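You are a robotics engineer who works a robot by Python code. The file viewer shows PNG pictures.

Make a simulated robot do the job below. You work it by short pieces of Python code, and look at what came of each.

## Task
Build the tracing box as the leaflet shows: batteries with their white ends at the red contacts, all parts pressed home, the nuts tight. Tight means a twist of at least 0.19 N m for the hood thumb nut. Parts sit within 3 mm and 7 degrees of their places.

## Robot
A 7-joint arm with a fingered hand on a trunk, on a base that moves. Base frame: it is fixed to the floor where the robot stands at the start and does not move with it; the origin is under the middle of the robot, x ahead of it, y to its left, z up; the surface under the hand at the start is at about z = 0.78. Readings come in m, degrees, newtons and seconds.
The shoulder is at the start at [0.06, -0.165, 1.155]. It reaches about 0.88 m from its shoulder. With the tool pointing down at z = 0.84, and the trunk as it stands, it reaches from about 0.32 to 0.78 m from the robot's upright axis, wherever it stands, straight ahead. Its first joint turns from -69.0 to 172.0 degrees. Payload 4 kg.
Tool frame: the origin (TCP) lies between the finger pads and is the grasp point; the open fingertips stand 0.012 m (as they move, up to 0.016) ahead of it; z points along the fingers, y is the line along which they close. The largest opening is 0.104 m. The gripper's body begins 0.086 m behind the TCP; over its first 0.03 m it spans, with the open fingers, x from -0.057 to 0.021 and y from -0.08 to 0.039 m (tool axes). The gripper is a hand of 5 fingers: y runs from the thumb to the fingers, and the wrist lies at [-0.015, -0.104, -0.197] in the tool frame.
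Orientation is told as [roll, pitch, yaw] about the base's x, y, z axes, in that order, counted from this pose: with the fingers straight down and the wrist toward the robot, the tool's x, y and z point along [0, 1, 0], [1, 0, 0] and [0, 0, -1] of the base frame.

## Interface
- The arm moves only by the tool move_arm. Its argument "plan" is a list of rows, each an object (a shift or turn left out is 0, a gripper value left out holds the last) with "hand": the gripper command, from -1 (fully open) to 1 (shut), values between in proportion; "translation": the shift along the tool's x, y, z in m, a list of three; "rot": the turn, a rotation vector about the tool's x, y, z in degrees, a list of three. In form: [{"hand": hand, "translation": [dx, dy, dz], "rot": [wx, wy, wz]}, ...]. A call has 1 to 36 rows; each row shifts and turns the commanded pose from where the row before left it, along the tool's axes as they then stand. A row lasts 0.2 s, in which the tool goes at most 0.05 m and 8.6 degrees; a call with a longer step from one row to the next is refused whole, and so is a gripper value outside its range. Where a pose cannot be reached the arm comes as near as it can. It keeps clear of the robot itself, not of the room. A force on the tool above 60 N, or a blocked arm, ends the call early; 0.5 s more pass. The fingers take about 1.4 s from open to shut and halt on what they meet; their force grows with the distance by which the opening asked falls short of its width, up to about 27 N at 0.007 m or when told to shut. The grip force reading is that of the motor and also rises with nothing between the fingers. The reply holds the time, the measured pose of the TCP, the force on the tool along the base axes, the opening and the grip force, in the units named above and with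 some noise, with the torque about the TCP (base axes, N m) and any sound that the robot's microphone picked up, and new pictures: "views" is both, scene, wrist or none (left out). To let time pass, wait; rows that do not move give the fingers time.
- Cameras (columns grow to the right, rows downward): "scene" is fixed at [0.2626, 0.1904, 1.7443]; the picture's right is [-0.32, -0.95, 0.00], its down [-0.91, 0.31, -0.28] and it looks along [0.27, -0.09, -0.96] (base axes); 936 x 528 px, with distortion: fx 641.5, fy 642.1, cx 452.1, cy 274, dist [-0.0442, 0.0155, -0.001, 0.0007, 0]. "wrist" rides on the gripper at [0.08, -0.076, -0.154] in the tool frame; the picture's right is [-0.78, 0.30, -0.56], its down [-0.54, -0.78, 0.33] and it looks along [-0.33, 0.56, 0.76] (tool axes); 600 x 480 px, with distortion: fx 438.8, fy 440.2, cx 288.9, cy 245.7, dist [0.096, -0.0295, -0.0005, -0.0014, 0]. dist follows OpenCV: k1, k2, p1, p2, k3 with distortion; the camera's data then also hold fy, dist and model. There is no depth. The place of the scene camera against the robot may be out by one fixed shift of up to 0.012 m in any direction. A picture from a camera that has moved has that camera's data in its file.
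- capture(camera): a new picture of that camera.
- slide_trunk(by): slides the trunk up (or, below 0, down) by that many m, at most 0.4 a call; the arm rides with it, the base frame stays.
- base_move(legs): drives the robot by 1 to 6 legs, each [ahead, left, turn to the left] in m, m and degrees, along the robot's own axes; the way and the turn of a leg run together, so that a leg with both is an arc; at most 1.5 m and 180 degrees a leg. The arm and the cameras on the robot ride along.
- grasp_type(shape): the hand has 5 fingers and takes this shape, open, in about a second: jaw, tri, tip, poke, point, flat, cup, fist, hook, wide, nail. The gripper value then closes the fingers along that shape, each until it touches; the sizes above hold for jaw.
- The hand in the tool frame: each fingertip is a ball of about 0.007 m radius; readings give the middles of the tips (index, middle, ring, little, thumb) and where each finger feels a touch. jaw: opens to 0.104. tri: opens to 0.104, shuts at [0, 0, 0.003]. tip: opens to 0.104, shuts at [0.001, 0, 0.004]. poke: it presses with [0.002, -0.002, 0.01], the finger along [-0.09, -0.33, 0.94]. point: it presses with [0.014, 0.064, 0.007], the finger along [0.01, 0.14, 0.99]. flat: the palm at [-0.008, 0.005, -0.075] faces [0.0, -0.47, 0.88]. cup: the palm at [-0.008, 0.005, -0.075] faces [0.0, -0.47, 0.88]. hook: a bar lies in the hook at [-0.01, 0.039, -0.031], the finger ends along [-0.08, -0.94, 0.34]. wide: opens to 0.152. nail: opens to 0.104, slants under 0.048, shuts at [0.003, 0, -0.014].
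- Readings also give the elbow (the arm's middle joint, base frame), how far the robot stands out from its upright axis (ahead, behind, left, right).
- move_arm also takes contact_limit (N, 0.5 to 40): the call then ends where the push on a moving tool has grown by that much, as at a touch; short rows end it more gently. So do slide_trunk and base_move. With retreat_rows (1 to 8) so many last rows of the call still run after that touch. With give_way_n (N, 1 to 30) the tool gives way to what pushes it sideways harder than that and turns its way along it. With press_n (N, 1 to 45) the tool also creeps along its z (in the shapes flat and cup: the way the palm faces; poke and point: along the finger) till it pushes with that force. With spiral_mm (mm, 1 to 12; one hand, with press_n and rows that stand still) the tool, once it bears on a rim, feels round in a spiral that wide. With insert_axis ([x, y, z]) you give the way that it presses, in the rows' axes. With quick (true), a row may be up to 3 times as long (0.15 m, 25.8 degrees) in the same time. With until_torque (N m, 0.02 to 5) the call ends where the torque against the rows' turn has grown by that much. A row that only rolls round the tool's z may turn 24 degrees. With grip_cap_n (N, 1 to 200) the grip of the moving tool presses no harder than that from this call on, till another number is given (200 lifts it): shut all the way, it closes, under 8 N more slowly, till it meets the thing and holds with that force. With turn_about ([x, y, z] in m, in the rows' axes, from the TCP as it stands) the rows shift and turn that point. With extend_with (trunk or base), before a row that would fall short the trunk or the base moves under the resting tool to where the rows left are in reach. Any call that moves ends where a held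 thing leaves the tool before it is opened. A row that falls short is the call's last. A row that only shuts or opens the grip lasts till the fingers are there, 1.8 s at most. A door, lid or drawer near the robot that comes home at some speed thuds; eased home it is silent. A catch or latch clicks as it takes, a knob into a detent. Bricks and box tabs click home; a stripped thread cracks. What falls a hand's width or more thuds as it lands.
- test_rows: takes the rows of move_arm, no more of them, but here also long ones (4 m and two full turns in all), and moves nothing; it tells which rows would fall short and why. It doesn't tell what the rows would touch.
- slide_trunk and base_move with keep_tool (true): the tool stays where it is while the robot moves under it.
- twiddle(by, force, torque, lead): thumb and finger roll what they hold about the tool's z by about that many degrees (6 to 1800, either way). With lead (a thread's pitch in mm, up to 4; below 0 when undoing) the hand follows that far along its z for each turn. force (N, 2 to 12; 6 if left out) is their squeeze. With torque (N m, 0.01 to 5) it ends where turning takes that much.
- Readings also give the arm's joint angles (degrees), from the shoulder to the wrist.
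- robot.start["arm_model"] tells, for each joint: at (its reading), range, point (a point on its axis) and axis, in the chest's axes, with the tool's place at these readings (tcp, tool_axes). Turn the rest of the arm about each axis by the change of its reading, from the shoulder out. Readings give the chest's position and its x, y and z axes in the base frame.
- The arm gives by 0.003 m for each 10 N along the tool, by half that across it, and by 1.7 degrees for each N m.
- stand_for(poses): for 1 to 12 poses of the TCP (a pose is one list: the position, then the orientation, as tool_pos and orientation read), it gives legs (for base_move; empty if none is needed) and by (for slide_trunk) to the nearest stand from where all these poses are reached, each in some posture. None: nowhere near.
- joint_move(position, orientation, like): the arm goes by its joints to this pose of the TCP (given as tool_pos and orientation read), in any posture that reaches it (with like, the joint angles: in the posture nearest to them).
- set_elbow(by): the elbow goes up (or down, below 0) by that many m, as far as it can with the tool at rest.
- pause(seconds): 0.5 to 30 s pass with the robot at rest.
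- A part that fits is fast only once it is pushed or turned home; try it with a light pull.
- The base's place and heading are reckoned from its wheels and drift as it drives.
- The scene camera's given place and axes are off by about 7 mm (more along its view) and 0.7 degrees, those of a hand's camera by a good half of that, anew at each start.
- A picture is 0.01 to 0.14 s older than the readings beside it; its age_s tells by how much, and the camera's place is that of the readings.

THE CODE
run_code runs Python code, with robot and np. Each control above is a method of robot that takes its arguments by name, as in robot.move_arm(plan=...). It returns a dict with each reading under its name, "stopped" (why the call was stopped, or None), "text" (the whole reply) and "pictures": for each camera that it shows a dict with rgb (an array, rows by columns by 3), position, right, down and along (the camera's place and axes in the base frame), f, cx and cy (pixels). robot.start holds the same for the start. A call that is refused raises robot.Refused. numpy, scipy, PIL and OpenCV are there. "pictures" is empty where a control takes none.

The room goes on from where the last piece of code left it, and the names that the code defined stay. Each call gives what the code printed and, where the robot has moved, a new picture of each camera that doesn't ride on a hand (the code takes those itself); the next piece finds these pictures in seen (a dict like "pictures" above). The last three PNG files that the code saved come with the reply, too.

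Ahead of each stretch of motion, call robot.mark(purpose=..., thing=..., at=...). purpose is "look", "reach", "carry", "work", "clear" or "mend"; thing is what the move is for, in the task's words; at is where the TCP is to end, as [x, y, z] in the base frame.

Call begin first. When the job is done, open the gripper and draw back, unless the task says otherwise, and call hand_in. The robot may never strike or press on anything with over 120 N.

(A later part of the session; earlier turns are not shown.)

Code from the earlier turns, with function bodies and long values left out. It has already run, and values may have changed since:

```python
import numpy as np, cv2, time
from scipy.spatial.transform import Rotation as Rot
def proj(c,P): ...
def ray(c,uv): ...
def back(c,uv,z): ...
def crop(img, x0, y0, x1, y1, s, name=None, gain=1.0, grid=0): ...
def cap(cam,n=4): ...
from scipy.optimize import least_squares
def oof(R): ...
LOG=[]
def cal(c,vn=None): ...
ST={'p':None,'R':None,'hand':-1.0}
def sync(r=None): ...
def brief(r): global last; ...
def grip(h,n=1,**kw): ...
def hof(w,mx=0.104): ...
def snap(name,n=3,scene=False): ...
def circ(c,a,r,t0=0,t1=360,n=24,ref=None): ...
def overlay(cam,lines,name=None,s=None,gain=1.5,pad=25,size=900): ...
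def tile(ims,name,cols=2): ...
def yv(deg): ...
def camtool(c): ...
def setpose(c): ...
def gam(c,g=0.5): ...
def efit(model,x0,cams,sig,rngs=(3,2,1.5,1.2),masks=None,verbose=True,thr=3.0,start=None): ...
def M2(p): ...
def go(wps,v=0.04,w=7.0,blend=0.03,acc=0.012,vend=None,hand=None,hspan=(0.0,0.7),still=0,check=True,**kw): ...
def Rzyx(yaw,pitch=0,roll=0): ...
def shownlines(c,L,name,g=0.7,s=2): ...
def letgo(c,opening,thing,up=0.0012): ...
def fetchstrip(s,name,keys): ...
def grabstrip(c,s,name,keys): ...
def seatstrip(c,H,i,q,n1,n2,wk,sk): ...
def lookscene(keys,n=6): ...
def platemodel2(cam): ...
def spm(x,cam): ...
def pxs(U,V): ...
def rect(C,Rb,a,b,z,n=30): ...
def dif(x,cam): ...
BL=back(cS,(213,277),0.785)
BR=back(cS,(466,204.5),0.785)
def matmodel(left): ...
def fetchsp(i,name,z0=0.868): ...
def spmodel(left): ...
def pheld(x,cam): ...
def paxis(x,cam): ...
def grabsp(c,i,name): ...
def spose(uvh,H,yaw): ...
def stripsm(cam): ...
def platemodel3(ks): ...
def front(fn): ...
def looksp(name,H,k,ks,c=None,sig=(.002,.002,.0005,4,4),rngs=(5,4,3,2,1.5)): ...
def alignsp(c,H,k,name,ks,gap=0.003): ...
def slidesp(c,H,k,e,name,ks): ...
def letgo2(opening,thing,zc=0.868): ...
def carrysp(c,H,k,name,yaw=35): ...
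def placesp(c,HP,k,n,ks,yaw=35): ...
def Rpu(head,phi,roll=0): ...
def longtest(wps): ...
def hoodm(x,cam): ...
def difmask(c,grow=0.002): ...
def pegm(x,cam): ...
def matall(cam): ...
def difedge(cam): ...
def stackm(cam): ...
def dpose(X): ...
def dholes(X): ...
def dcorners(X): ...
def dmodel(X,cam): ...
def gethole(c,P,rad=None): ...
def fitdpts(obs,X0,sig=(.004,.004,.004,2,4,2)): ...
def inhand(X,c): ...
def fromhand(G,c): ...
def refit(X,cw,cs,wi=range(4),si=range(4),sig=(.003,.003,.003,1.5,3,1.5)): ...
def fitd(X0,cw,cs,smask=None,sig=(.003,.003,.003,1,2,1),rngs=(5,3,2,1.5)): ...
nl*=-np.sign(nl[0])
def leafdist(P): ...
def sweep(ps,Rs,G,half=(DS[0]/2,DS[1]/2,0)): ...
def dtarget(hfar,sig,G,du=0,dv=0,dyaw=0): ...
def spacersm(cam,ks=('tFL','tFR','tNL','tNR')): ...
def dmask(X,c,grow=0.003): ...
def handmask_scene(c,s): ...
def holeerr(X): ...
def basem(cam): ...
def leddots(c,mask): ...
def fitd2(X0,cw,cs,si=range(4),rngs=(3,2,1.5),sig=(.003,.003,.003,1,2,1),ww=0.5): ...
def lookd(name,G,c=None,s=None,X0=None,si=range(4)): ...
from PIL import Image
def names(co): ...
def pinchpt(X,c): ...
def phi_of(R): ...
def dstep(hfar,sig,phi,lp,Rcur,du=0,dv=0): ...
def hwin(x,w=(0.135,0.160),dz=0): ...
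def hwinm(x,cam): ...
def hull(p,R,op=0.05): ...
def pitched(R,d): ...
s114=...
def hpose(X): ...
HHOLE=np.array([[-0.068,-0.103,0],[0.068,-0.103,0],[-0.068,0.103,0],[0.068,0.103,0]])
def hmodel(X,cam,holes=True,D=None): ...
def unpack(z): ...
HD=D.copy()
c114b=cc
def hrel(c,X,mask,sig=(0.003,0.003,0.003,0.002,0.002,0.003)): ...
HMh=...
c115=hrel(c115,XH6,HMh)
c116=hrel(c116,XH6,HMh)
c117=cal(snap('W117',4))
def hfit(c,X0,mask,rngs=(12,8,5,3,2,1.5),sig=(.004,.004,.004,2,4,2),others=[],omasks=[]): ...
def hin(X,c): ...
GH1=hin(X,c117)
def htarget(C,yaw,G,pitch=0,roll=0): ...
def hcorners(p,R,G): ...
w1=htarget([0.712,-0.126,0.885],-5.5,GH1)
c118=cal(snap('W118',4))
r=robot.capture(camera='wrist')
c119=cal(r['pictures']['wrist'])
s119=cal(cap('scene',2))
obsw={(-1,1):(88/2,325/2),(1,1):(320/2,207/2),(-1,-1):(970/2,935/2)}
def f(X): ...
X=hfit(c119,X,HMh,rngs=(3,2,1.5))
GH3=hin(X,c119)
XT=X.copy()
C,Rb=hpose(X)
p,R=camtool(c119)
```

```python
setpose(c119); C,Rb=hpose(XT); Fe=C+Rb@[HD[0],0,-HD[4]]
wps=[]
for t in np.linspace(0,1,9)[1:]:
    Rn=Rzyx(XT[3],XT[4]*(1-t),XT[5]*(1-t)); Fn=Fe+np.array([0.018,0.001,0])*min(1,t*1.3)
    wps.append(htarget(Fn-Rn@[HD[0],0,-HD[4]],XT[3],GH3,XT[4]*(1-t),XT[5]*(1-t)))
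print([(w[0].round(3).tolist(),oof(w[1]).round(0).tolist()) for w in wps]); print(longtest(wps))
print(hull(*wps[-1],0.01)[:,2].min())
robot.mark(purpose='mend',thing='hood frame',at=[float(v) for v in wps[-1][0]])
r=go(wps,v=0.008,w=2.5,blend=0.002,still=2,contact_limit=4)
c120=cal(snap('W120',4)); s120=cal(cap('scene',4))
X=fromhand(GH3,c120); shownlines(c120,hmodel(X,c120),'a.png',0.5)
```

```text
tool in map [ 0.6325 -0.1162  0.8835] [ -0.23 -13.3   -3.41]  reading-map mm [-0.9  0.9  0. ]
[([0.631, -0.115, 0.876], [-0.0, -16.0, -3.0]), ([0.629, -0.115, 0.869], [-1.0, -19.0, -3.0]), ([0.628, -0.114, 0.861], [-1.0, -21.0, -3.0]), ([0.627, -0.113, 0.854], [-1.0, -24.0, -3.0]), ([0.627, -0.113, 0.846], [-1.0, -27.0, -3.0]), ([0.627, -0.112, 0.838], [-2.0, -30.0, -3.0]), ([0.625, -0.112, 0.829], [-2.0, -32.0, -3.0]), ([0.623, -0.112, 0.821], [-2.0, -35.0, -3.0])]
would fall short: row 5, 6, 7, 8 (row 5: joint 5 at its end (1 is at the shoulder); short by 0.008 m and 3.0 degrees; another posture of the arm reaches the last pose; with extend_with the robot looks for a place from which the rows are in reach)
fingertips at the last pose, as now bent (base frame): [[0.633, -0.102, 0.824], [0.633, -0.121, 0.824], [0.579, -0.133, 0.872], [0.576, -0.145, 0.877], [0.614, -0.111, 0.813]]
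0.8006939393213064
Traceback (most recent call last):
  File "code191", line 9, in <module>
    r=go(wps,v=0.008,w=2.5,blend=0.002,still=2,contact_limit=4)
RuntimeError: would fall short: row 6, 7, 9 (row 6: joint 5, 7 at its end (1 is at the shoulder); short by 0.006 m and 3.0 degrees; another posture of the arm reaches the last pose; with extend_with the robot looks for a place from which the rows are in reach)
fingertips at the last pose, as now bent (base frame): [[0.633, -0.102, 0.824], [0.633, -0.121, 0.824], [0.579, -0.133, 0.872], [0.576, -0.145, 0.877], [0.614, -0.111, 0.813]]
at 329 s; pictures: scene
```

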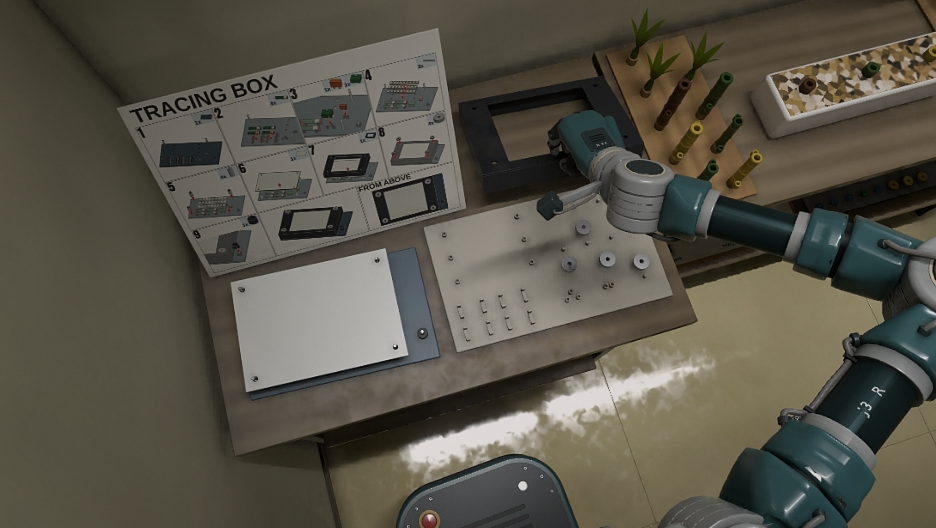

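```python
lpin=Rb.T@(ST['p']+ST['R']@[0,0,0.003]-C); Ra=ST['R'].copy()
def laydown(dp):
    wps=[]
    for t in np.linspace(0,1,9)[1:]:
        Rn=Rzyx(XT[3],XT[4]*(1-t),XT[5]*(1-t)); Fn=Fe+np.array([0.018,0.001,0])*min(1,t*1.3); Cn=Fn-Rn@[HD[0],0,-HD[4]]
        a=dp*(1-(1-t)**(XT[4]/dp*0.8 if dp<17 else 1))
        R=Rot.from_rotvec(-np.radians(a)*yv(XT[3])).as_matrix()@Ra
        wps.append((Cn+Rn@lpin-R@[0,0,0.003],R))
    return wps
for dp in (12,10,8,6):
    wps=laydown(dp); print(dp,[round(oof(w[1])[1]) for w in wps],longtest(wps)[:110])
```

```text
12 [-15, -17, -19, -21, -22, -24, -25, -25] would fall short: row 7 (row 7: joint 5, 7 at its end (1 is at the shoulder); short by 0.009 m and 1.0 degrees
10 [-15, -17, -19, -20, -21, -22, -23, -23] would fall short: row 8 (row 8: joint 5, 7 at its end (1 is at the shoulder); short by 0.008 m and 1.0 degrees
8 [-15, -17, -18, -20, -20, -21, -21, -21] would fall short: row 8 (row 8: joint 5 at its end (1 is at the shoulder); short by 0.004 m and 0.0 degrees; a
6 [-15, -17, -18, -18, -19, -19, -19, -19] every row is in reach
fingertips at the last pose, as now bent (base frame): [[0.634, -0.102, 0.822], [0.634,
at 329 s; pictures: scene
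```

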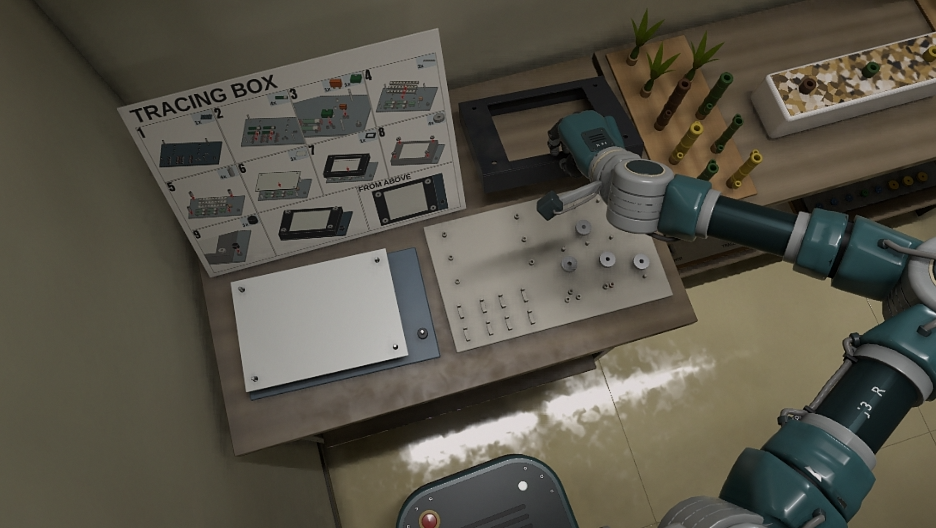

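```python
wps=laydown(4.5)
robot.mark(purpose='mend',thing='hood frame',at=[float(v) for v in wps[-1][0]])
r=go(wps,v=0.008,w=2.5,blend=0.002,still=2,contact_limit=4)
print(r['stopped'],r['text'][:600])
c120=cal(snap('W120',4)); s120=cal(cap('scene',4))
Rn=Rzyx(XT[3]); X=np.r_[Fe+[0.018,0.001,0]-Rn@[HD[0],0,-HD[4]],XT[3],0,0]; shownlines(c120,hmodel(X,c120),'a.png',0.5)
crop(gam(s120,0.5)['rgb'],440,40,660,230,5,'b.png')
```

```text
time_s: 332.2 | tool_pos: [0.6259, -0.113, 0.8325] | orientation: [-0.8, -17.7, -3.2] | wrist_force: [-0.2, -0.9, 1.4] | torque: [-0.14, -0.1, -0.1] | opening: 0.0069 | gripper_force: 26.5 | fingertips: [[0.0077, 0.01, 0.0038], [-0.0074, 0.0108, 0.0045], [-0.0247, -0.0049, -0.0663], [-0.0365, -0.0045, -0.0703], [0.004, -0.0108, 0.0024]] | touch: [[0.0124, 0.0103, 0.0109], [-0.0045, 0.009, 0.012], -, -, [0.0032, -0.007, 0.004]] | joint angles: [52.6, 68.7, -74.6, 111.6, -164.0, 48.2, -105.9] | elbow: [0.2284, -0.3121, 1.0717] | joints allow a turn about the tool's z of: [0.0, -40.0] | stopped in row 8: the force on the tool changed by as much as was asked; the commanded pose now lies on the row's line, as far along as the tool got
   err mm [ 2.2 -1.3 11. ] deg [-0.23  0.11  0.04]
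stopped in row 8: the force on the tool changed by as much as was asked; the commanded pose now lies on the row's line, as far along as the tool got time_s: 332.2
tool_pos: [0.6259, -0.113, 0.8325]
orientation: [-0.8, -17.7, -3.2]
wrist_force: [-0.2, -0.9, 1.4]
torque: [-0.14, -0.1, -0.1]
opening: 0.0069
gripper_force: 26.5
shape: tri
fingertips: [[0.0077, 0.01, 0.0038], [-0.0074, 0.0108, 0.0045], [-0.0247, -0.0049, -0.0663], [-0.0365, -0.0045, -0.0703], [0.004, -0.0108, 0.0024]]
touch: [[0.0124, 0.0103, 0.0109], [-0.0045, 0.009, 0.012], -, -, [0.0032, -0.007, 0.004]]
joint angles: [52.6, 68.7, -74.6, 111.6, -164.0, 48.2, -105.9]
elbow: [0.2284, -0.3121, 1.0717]
joints allow a turn about the tool's z of: [0.0, -40.0]
trunk travel left (dow
mount [ 0.0805 -0.0761 -0.155 ] [-0.04  0.03 -0.12]
at 332 s; pictures: scene, a.png, b.png
```

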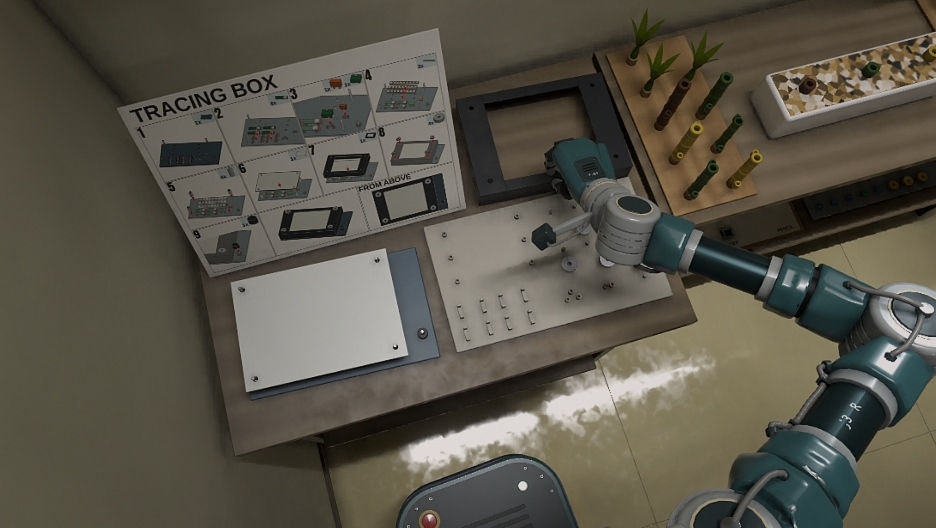

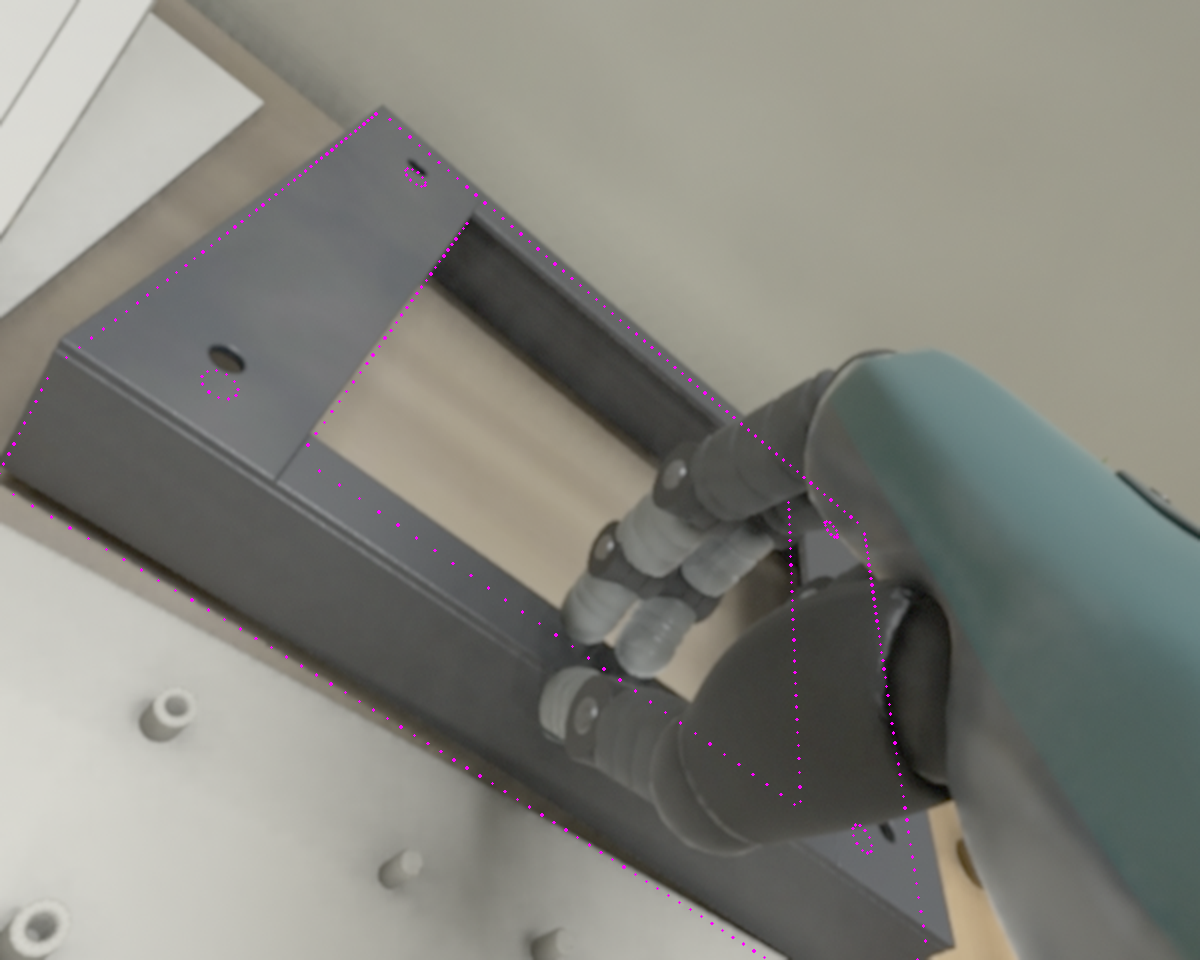

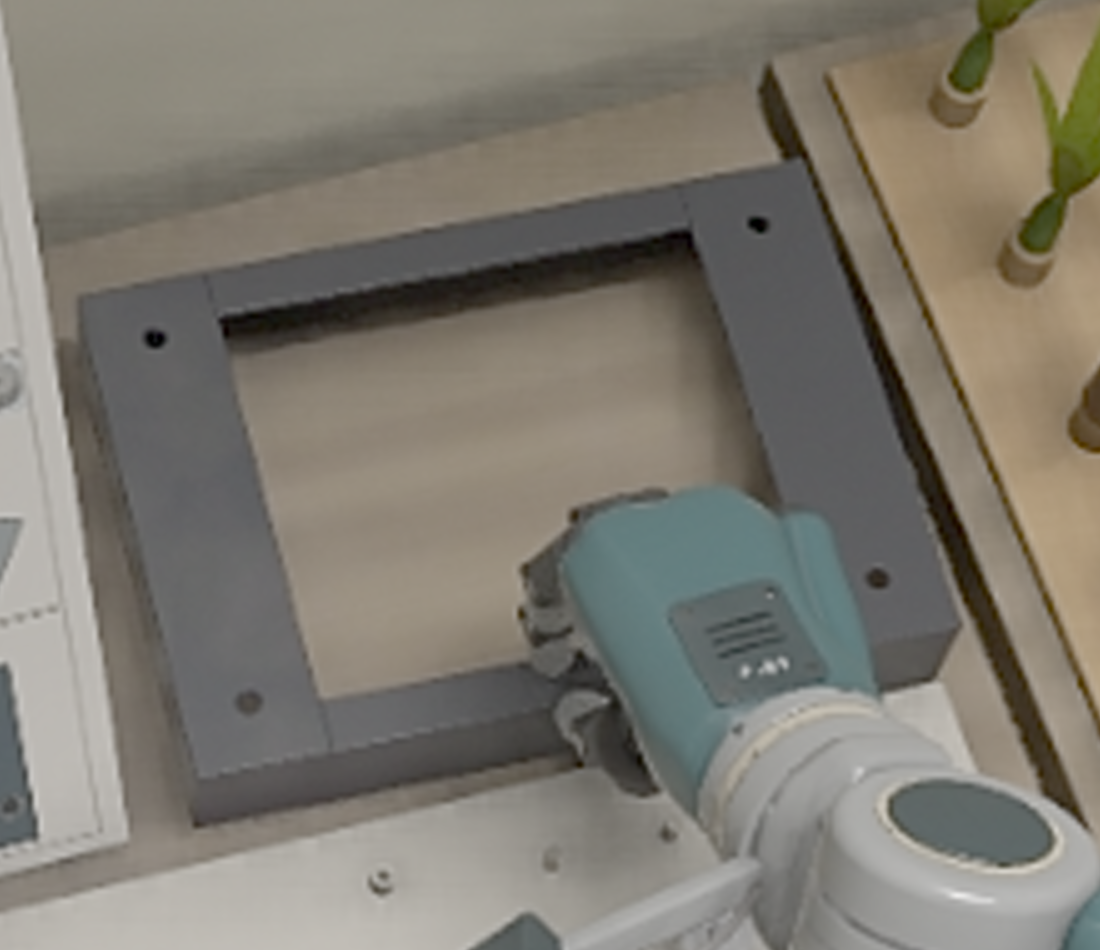

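```python
X=hfit(c120,np.r_[X[:2],X[2]+0.003,-6,2.5,0],HMh,rngs=(8,5,3,2,1.5)); GH4=hin(X,c120); XT2=X.copy()
C,Rb=hpose(X)
for b in(1,-1): print((C+Rb@[HD[0],b*HD[1],-HD[4]]).round(4),(C+Rb@[-HD[0],b*HD[1],-HD[4]]).round(4))
p,R=camtool(c120)
for t in np.array(last['fingertips'])[[0,1,4]]: print(((Rb.T@(p+R@t-C))*1000).round(1))
shownlines(c120,hmodel(X,c120)+[circ(p+R@t,(c120['position']-p-R@t)/np.linalg.norm(c120['position']-p-R@t),0.007,n=24) for t in np.array(last['fingertips'])[[0,1,4]]],'a.png',0.5)
p,R=camtool(c117)
L117=[l for l in LOG if abs(l['time_s']-327.7)<0.2][-1]
overlay(gam(c117,0.5),[circ(p+R@t,(c117['position']-p-R@t)/np.linalg.norm(c117['position']-p-R@t),0.007,n=24) for t in np.array(L117['fingertips'])[[0,1,4]]],'b.png',gain=1.2,size=900,pad=30)
```

```text
efit n [167] med px 0.13 [ 0.7039 -0.1227  0.8257 -7.7753  0.7634 -0.6453]
TCP in hood frame mm [-79.3  -0.8   6.4] rel ori [ -0.3  -18.45   4.44] hood ypr [-7.78  0.76 -0.65]
[ 0.809  -0.0108  0.7839] [0.6317 0.0134 0.7863]
[ 0.775  -0.2596  0.7868] [ 0.5977 -0.2354  0.7891]
[-69.3   7.6   5.9]
[-67.2  -7.3   5.6]
[-89.1   2.4   0.7]
at 332 s; pictures: a.png, b.png
```

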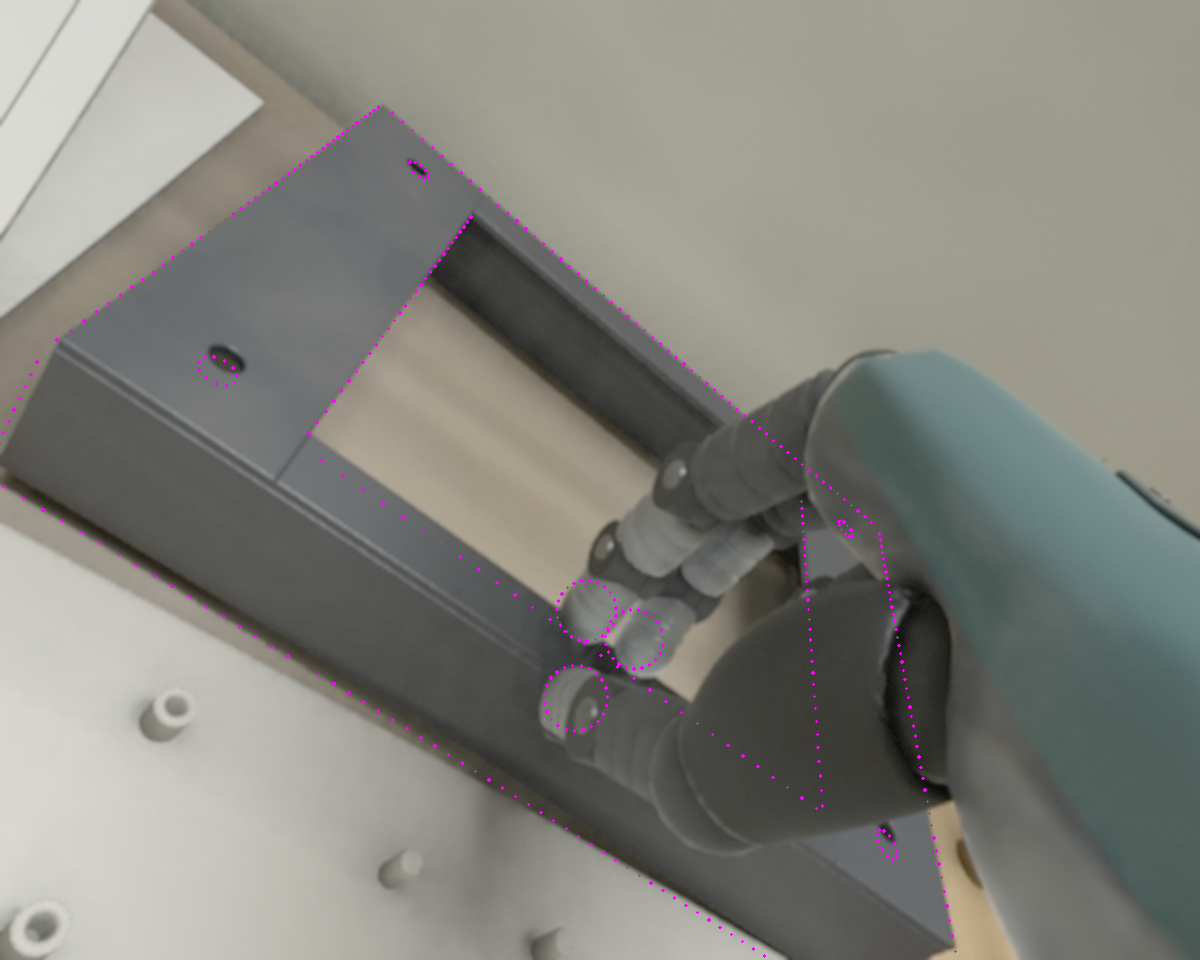

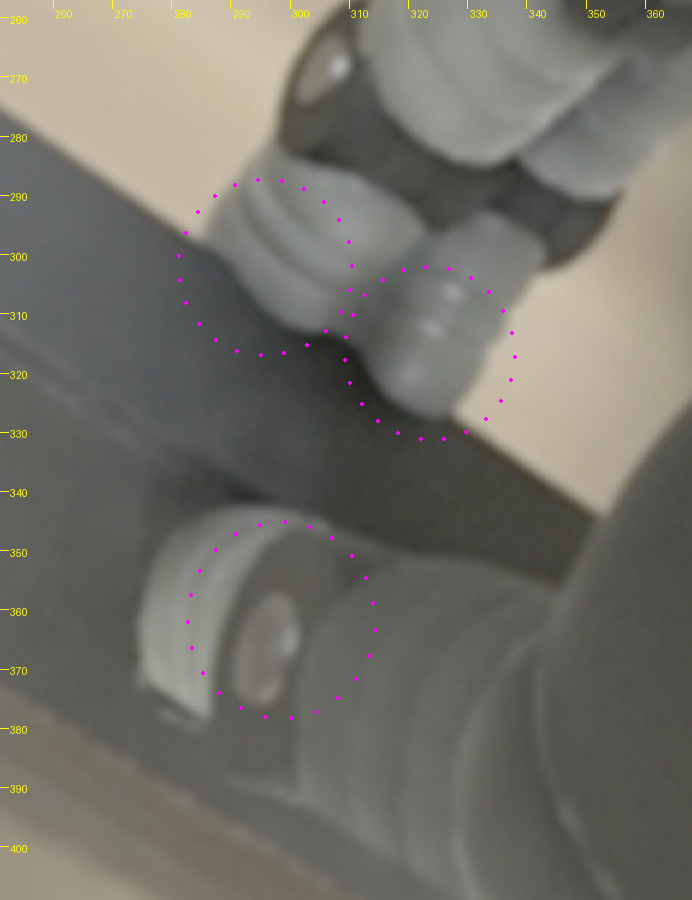

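```python
def hpts(c,X0,cor,hol):
    def f(X):
        C,Rb=hpose(X); r=[proj(c,C+Rb@[a*HD[0],b*HD[1],0])-np.array(uv)/2+0.25 for (a,b),uv in cor.items()]
        r+=[proj(c,C+Rb@HHOLE[i])-np.array(uv)/2+0.25 for i,uv in hol.items()]
        return np.ravel(r)
    X=least_squares(f,X0,x_scale=[.001,.001,.001,1,1,1]).x; print('pts',X.round(4),np.abs(f(X)).max().round(2)); return X
X=hpts(c120,X,{(-1,1):(60,340),(1,1):(383,105),(-1,-1):(955,945)},{2:(226,359),3:(417,168),0:(886,832)})
X=hfit(c120,X,HMh,rngs=(2,1.5)); GH4=hin(X,c120); XT2=X.copy()
C,Rb=hpose(X)
for b in(1,-1): print((C+Rb@[HD[0],b*HD[1],-HD[4]]).round(4),(C+Rb@[-HD[0],b*HD[1],-HD[4]]).round(4))
p,R=camtool(c120)
for t in np.array(last['fingertips'])[[0,1,4]]: print(((Rb.T@(p+R@t-C))*1000).round(1))
shownlines(c120,hmodel(X,c120),'a.png',0.5)
```

```text
pts [ 0.7083 -0.1233  0.8247 -7.5755  1.4965 -0.5861] 1.81
efit n [208] med px 0.16 [ 0.7082 -0.1232  0.8249 -7.5484  1.5248 -0.524 ]
TCP in hood frame mm [-83.7  -0.6   6. ] rel ori [ -0.49 -19.2    4.27] hood ypr [-7.55  1.52 -0.52]
[ 0.8122 -0.0107  0.7823] [0.6349 0.0128 0.787 ]
[ 0.7793 -0.2596  0.7845] [ 0.6019 -0.2361  0.7893]
[-73.6   7.8   5.7]
[-71.5  -7.2   5.4]
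[-93.4   2.7   0.2]
at 332 s; pictures: a.png
```

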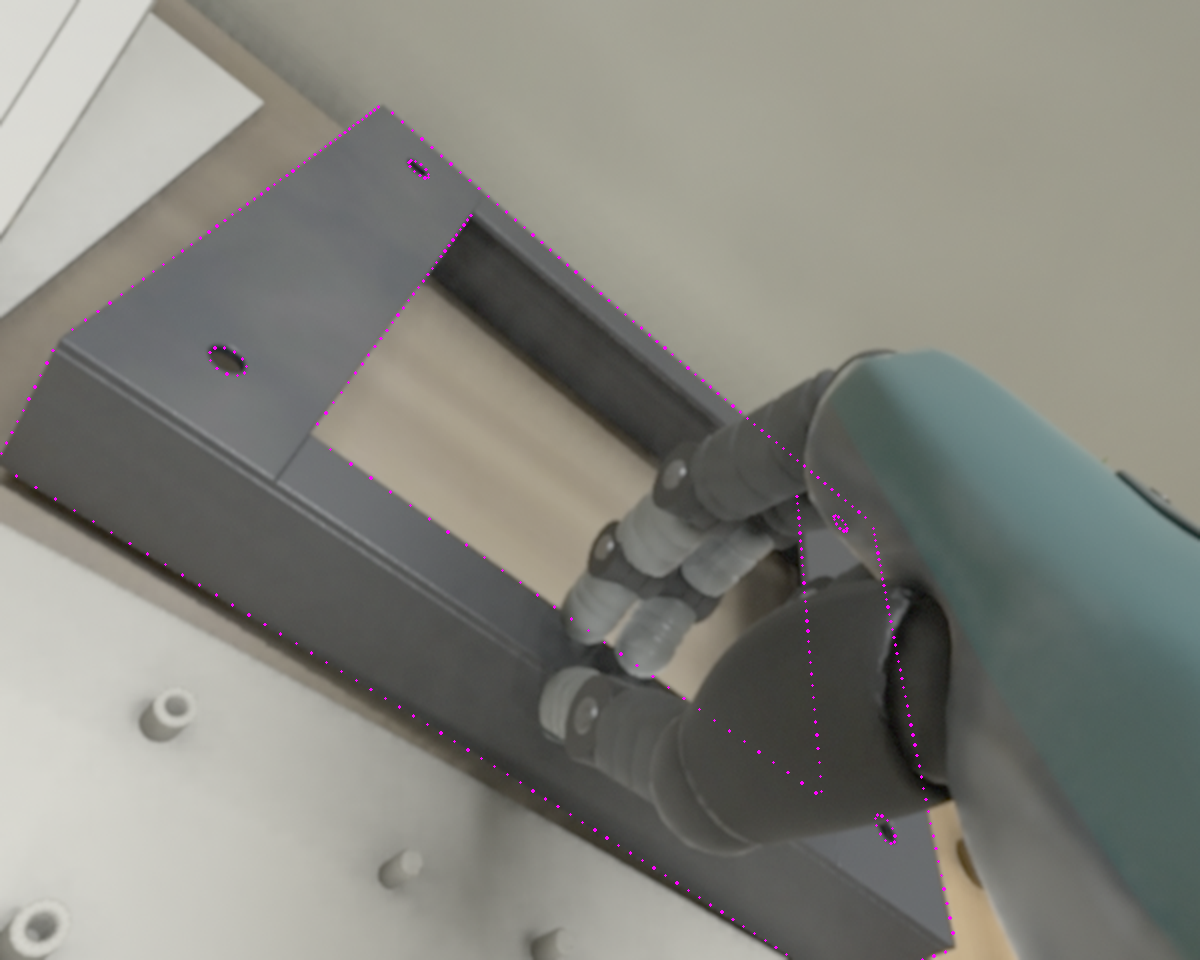

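```python
sync()
robot.mark(purpose='mend',thing='hood frame',at=[0.627,-0.113,0.818])
r=grip(hof(0.036))
c121=cal(snap('W121',4)); s121=cal(cap('scene',6))
X0=np.r_[XT2[:2],XT2[2]-0.002,XT2[3],0,0]
X=hfit(c121,X0,HMh,rngs=(4,3,2,1.5)); G5=hin(X,c121)
Xs=efit(hmodel,np.r_[X[:2],0.8238,X[3],0,0],[gam(s121,0.6)],(.003,.003,.001,1,0.3,0.3),masks=[handmask_scene(c121,s121)],rngs=(3,2,1.5,1.2),thr=2)
shownlines(c121,hmodel(X,c121),'a.png',0.5)
overlay(gam(s121,0.55),hmodel(Xs,s121),'b.png',gain=1.2,size=1100,pad=15)
```

```text
time_s: 333.5 | tool_pos: [0.6258, -0.113, 0.8326] | orientation: [-0.7, -17.4, -3.1] | wrist_force: [-1.3, 0.1, -0.2] | mean force: [0.01, 0.09, 0.03] | torque: [-0.01, 0.0, -0.01] | opening: 0.0369 | gripper_force: 0.2 | fingertips: [[0.0093, 0.0247, 0.0047], [-0.0082, 0.0243, 0.0036], [-0.025, -0.0068, -0.0558], [-0.036, -0.0079, -0.0622], [0.0003, -0.0263, 0.0028]] | joint angles: [52.7, 68.8, -74.8, 111.6, -163.7, 47.9, -106.1] | elbow: [0.2271, -0.3119, 1.074] | joints allow a turn about the tool's z of: [0.0, -40.0]
   err mm [-0.1  0.   0.1] deg [0.11 0.29 0.13]
mount [ 0.0812 -0.0769 -0.1548] [ 0.02 -0.05  0.01]
efit n [138] med px 0.10 [ 0.7131 -0.1238  0.8201 -6.3339 -0.173   0.0683]
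TCP in hood frame mm [-89.1   2.3  12.9] rel ori [ -0.72 -17.21   3.28] hood ypr [-6.33 -0.17  0.07]
efit n [168] med px 0.11 [ 0.7112 -0.1254  0.8234 -6.482  -0.0855 -0.0088]
at 334 s; pictures: scene, a.png, b.png
```

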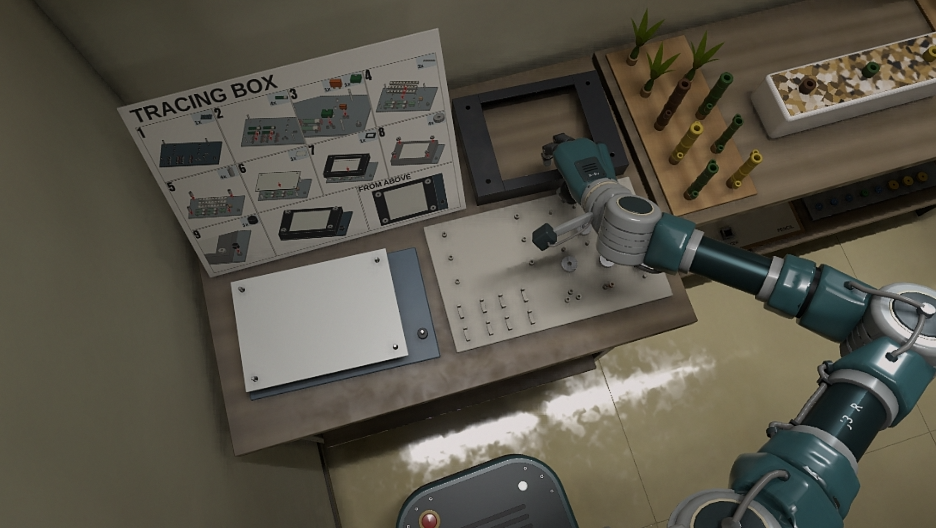

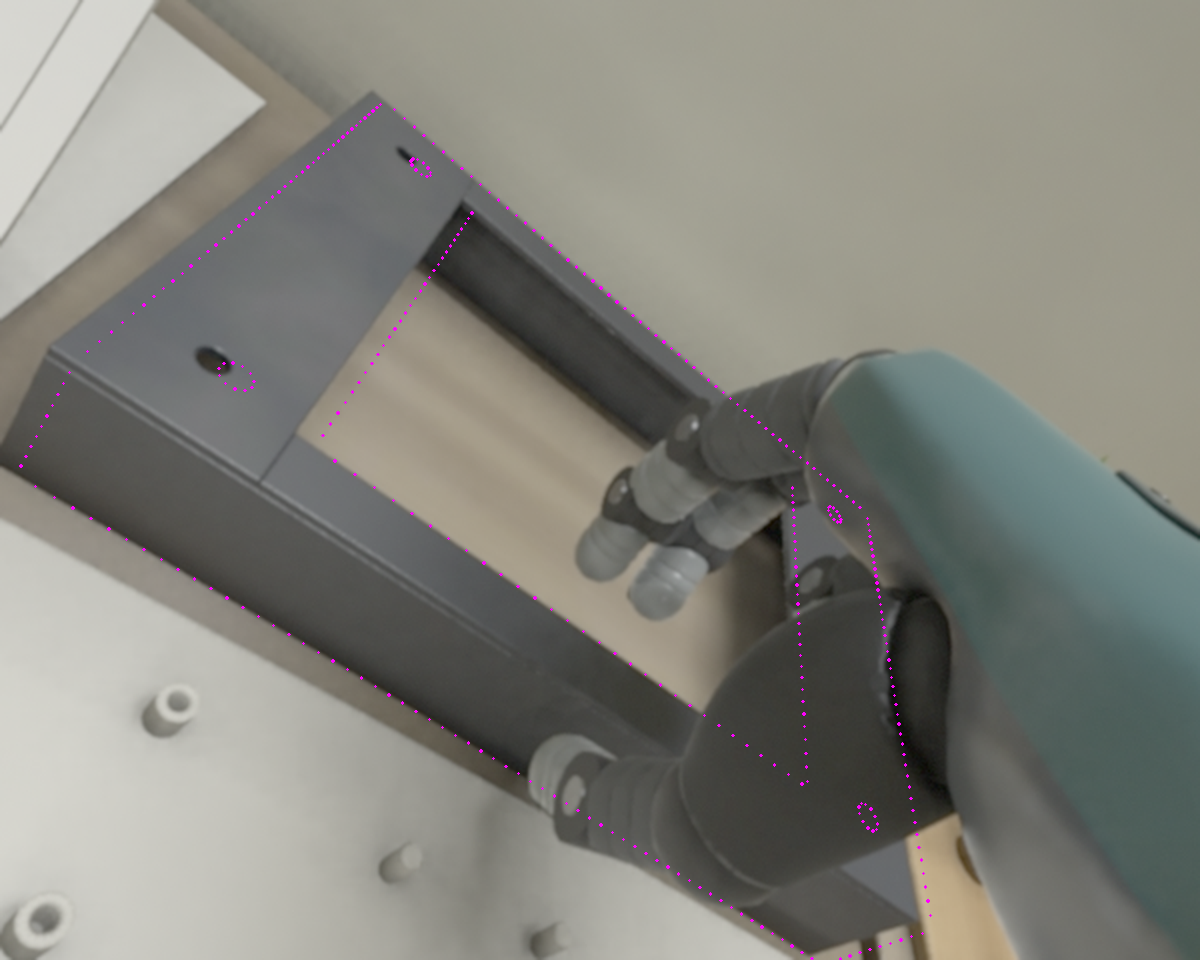

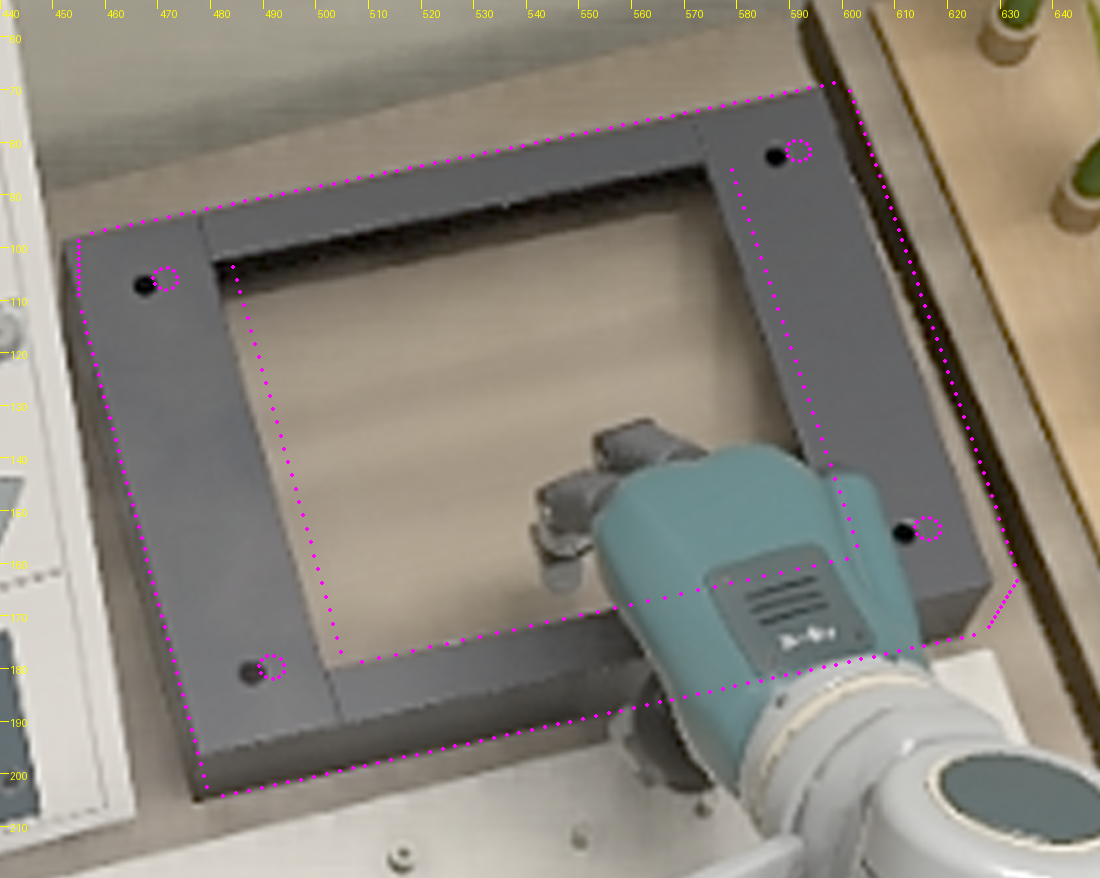

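```python
a=gam(s114,0.6)['rgb'].astype(float); b=gam(s121,0.6)['rgb'].astype(float)
m=np.stack([a.mean(2),b.mean(2),b.mean(2)],2)
crop(m,100,10,500,300,3,'a.png')
ims=[]
for c in (c115,c116,c117,c118,c120,c121):
    ims.append(crop(gam(c,0.5)['rgb'],0,0,230,260,2))
tile(ims,'b.png',cols=3)
print(BL,BR,nl)
```

```text
[0.66229405 0.44852582 0.785     ] [0.64432625 0.03074556 0.785     ] [-0.86983396  0.03740962  0.49192418]
at 334 s; pictures: a.png, b.png
```

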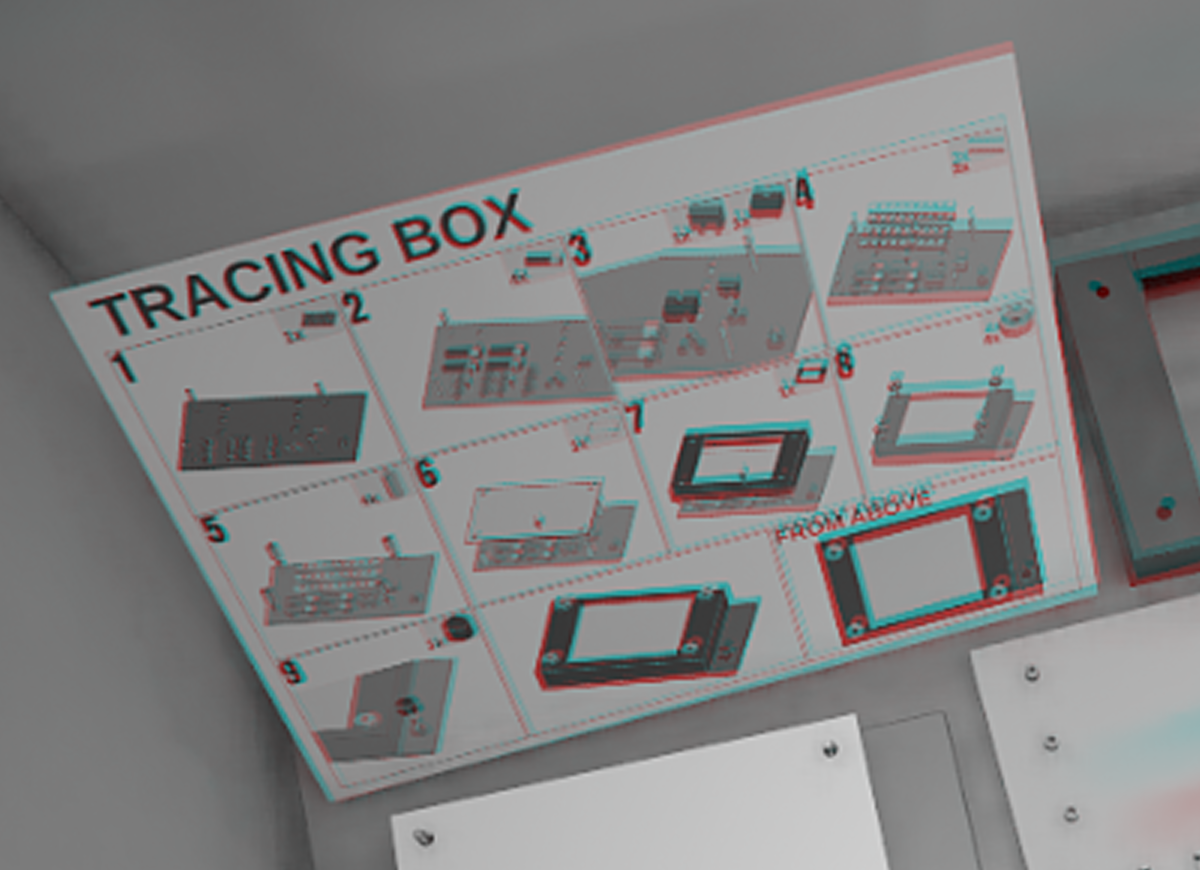

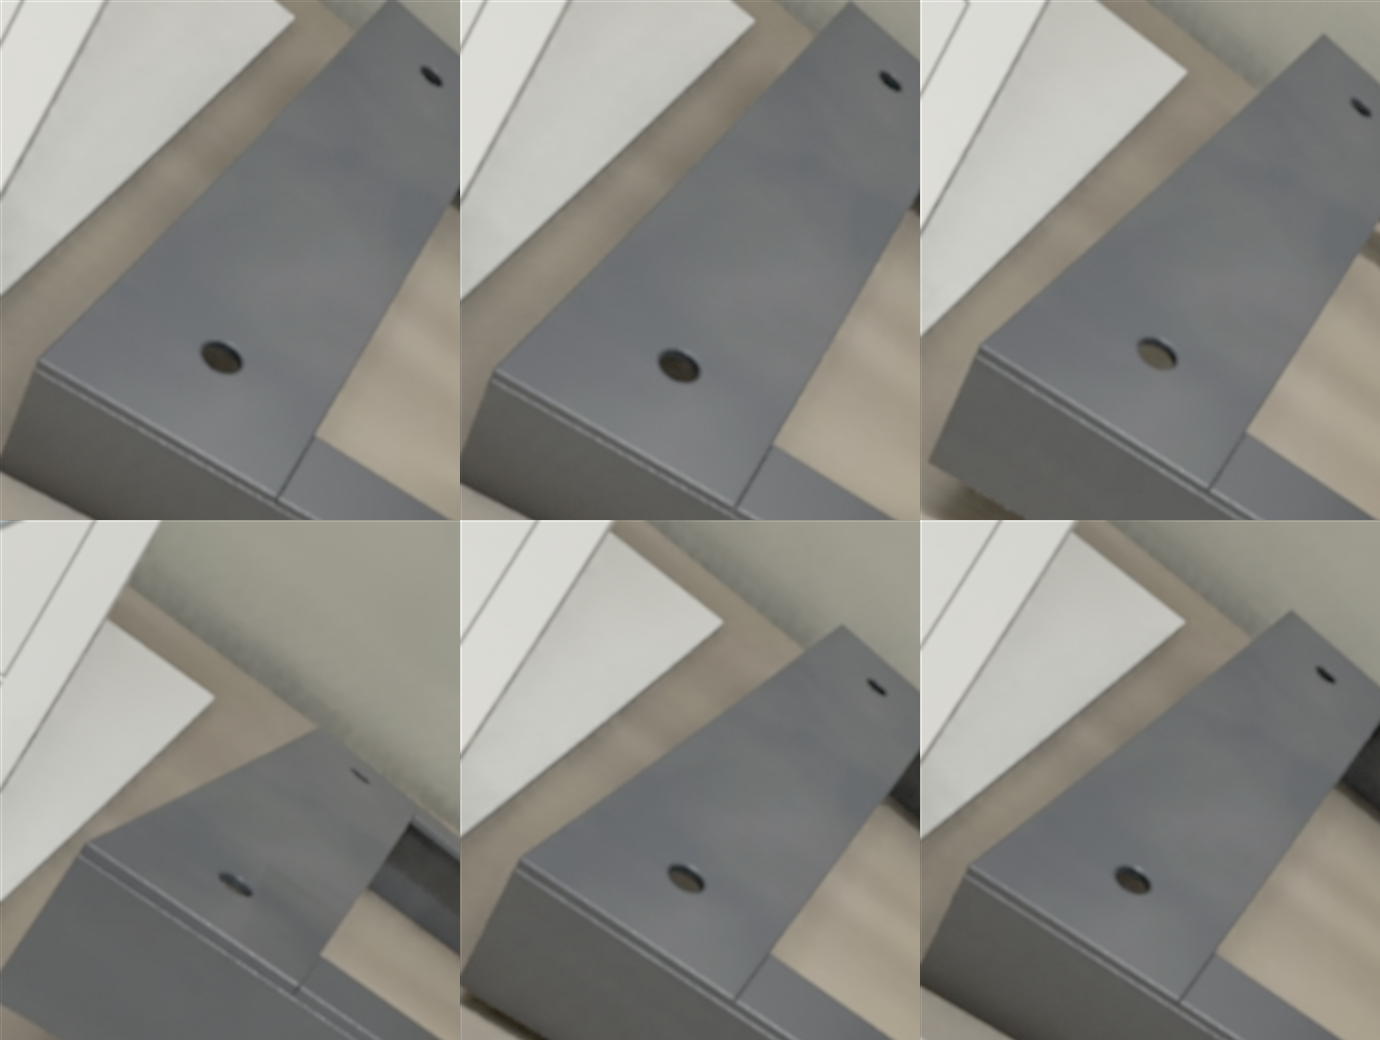

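```python
crop(gam(s114,0.6)['rgb'],420,10,500,230,5,'a.png',grid=10)
crop(gam(s121,0.6)['rgb'],420,10,500,230,5,'b.png',grid=10)
print('foot corner/edge from wrist')
for c,uvs in ((c114b,[(267,80),(0,350)]),(c115,[(295,19),(0,298)])):
    print([back(c,np.array(u)/2-0.25,0.787).round(4) for u in uvs])
for c,uvs in ((c121,[(265,102),(0,318)]),):
    print([back(c,np.array(u)/2-0.25,0.783).round(4) for u in uvs])
def lineplane(c,u1,u2):
    a=ray(c,np.array(u1,float)); b=ray(c,np.array(u2,float)); n=np.cross(a,b); n/=np.linalg.norm(n); return n,n@c['position']
def inter(p1,p2,zs):
    return [np.linalg.solve(np.array([p1[0],p2[0],[0,0,1]]),[p1[1],p2[1],z]).round(4) for z in zs]
print(inter(lineplane(c114b,np.array([146,0])/2,np.array([0,268])/2),lineplane(s114,(437.3,25),(467.5,205)),(0.785,0.83,0.87,0.95,1.05)))
print(inter(lineplane(c121,np.array([155,0])/2,np.array([0,240])/2),lineplane(s121,(438,28.5),(466,208.5)),(0.785,0.83,0.87,0.95,1.05)))
```

```text
foot corner/edge from wrist
[array([0.8359, 0.0228, 0.787 ]), array([0.6798, 0.0291, 0.787 ])]
[array([0.8352, 0.0222, 0.787 ]), array([0.6755, 0.0289, 0.787 ])]
[array([0.833 , 0.0241, 0.783 ]), array([0.6739, 0.0331, 0.783 ])]
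Traceback (most recent call last):
  File "code198", line 12, in <module>
    print(inter(lineplane(c114b,np.array([146,0])/2,np.array([0,268])/2),lineplane(s114,(437.3,25),(467.5,205)),(0.785,0.83,0.87,0.95,1.05)))
          ~~~~~^^^^^^^^^^^^^^^^^^^^^^^^^^^^^^^^^^^^^^^^^^^^^^^^^^^^^^^^^^^^^^^^^^^^^^^^^^^^^^^^^^^^^^^^^^^^^^^^^^^^^^^^^^^^^^^^^^^^^^^^^^^^^
  File "code198", line 11, in inter
    return [np.linalg.solve(np.array([p1[0],p2[0],[0,0,1]]),[p1[1],p2[1],z]).round(4) for z in zs]
                            ~~~~~~~~^^^^^^^^^^^^^^^^^^^^^^^
ValueError: setting an array element with a sequence. The requested array has an inhomogeneous shape after 1 dimensions. The detected shape was (3,) + inhomogeneous part.
at 334 s; pictures: a.png, b.png
```

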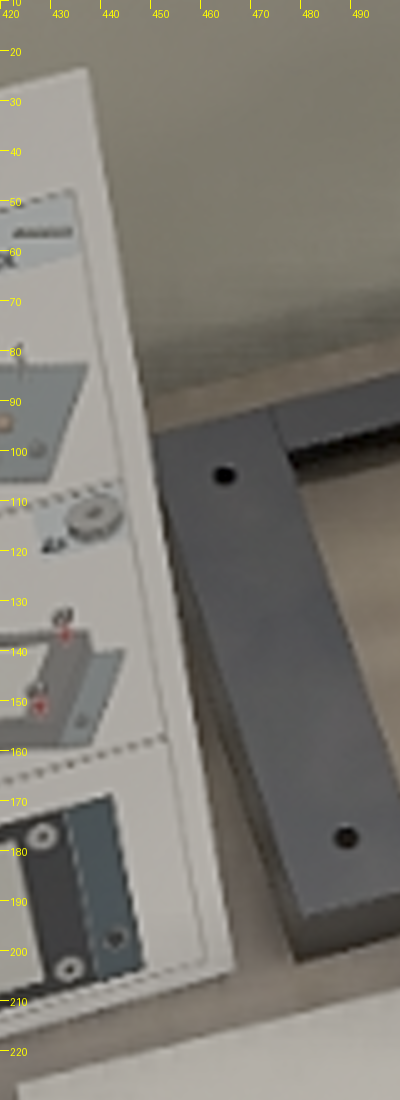

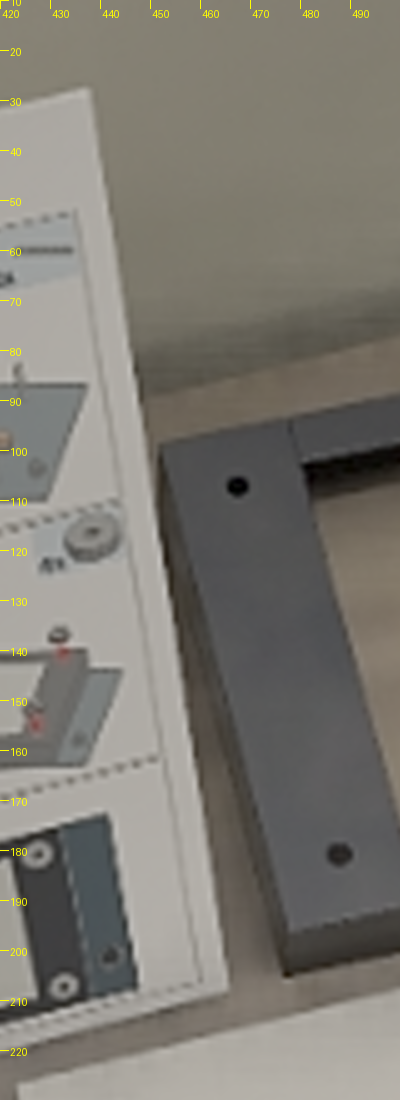

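```python
def lineplane(c,u1,u2):
    a=back(c,np.array(u1,float),0.8)-c['position']; b=back(c,np.array(u2,float),0.8)-c['position']; n=np.cross(a,b); n/=np.linalg.norm(n); return n,n@c['position']
print(inter(lineplane(c114b,np.array([146,0])/2,np.array([0,268])/2),lineplane(s114,(437.0,23.3),(466.3,203.6)),(0.785,0.83,0.87,0.95,1.05)))
print(inter(lineplane(c121,np.array([155,0])/2,np.array([0,240])/2),lineplane(s121,(437.7,27),(465.3,207.2)),(0.785,0.83,0.87,0.95,1.05)))
print(back(s114,np.array([466.3,203.6]),0.785),back(s121,np.array([465.3,207.2]),0.785))
X=hpts(c121,X,{(-1,1):(50,349),(1,1):(373,91),(-1,-1):(916,923)},{2:(213,360),3:(407,155)})
X=hfit(c121,X,HMh,rngs=(2,1.5)); G5=hin(X,c121)
Xs=efit(hmodel,np.r_[Xs[:3]+[0.0008,0.007,0],Xs[3],0,0],[gam(s121,0.6)],(.003,.003,.001,1,0.3,0.3),masks=[handmask_scene(c121,s121)],rngs=(2,1.5,1.2),thr=2)
C,Rb=hpose(Xs); print([(C+Rb@[a*HD[0],b*HD[1],0]).round(4) for a in(-1,1) for b in(1,-1)])
shownlines(c121,hmodel(X,c121),'a.png',0.5)
overlay(gam(s121,0.55),hmodel(Xs,s121),'b.png',gain=1.2,size=1100,pad=15)
```

```text
[array([0.6422, 0.0304, 0.785 ]), array([0.6673, 0.0292, 0.83  ]), array([0.6896, 0.0281, 0.87  ]), array([0.7341, 0.026 , 0.95  ]), array([0.7898, 0.0233, 1.05  ])]
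[array([0.6355, 0.0344, 0.785 ]), array([0.661 , 0.0326, 0.83  ]), array([0.6836, 0.0311, 0.87  ]), array([0.7289, 0.0279, 0.95  ]), array([0.7854, 0.024 , 1.05  ])]
[0.64564761 0.02975015 0.785     ] [0.64026096 0.03342106 0.785     ]
pts [ 0.7139 -0.119   0.8193 -6.3838 -0.4884  0.1716] 1.96
efit n [232] med px 0.13 [ 0.7139 -0.1188  0.8199 -6.2844 -0.2086  0.1126]
TCP in hood frame mm [-89.4  -2.7  13.2] rel ori [ -0.76 -17.18   3.24] hood ypr [-6.28 -0.21  0.11]
efit n [262] med px 0.14 [ 0.7128 -0.1193  0.8217 -6.1399 -0.172   0.4346]
[array([0.6373, 0.0151, 0.8224]), array([ 0.6104, -0.2346,  0.8205]), array([ 0.8152, -0.004 ,  0.8229]), array([ 0.7883, -0.2537,  0.821 ])]
at 334 s; pictures: a.png, b.png
```

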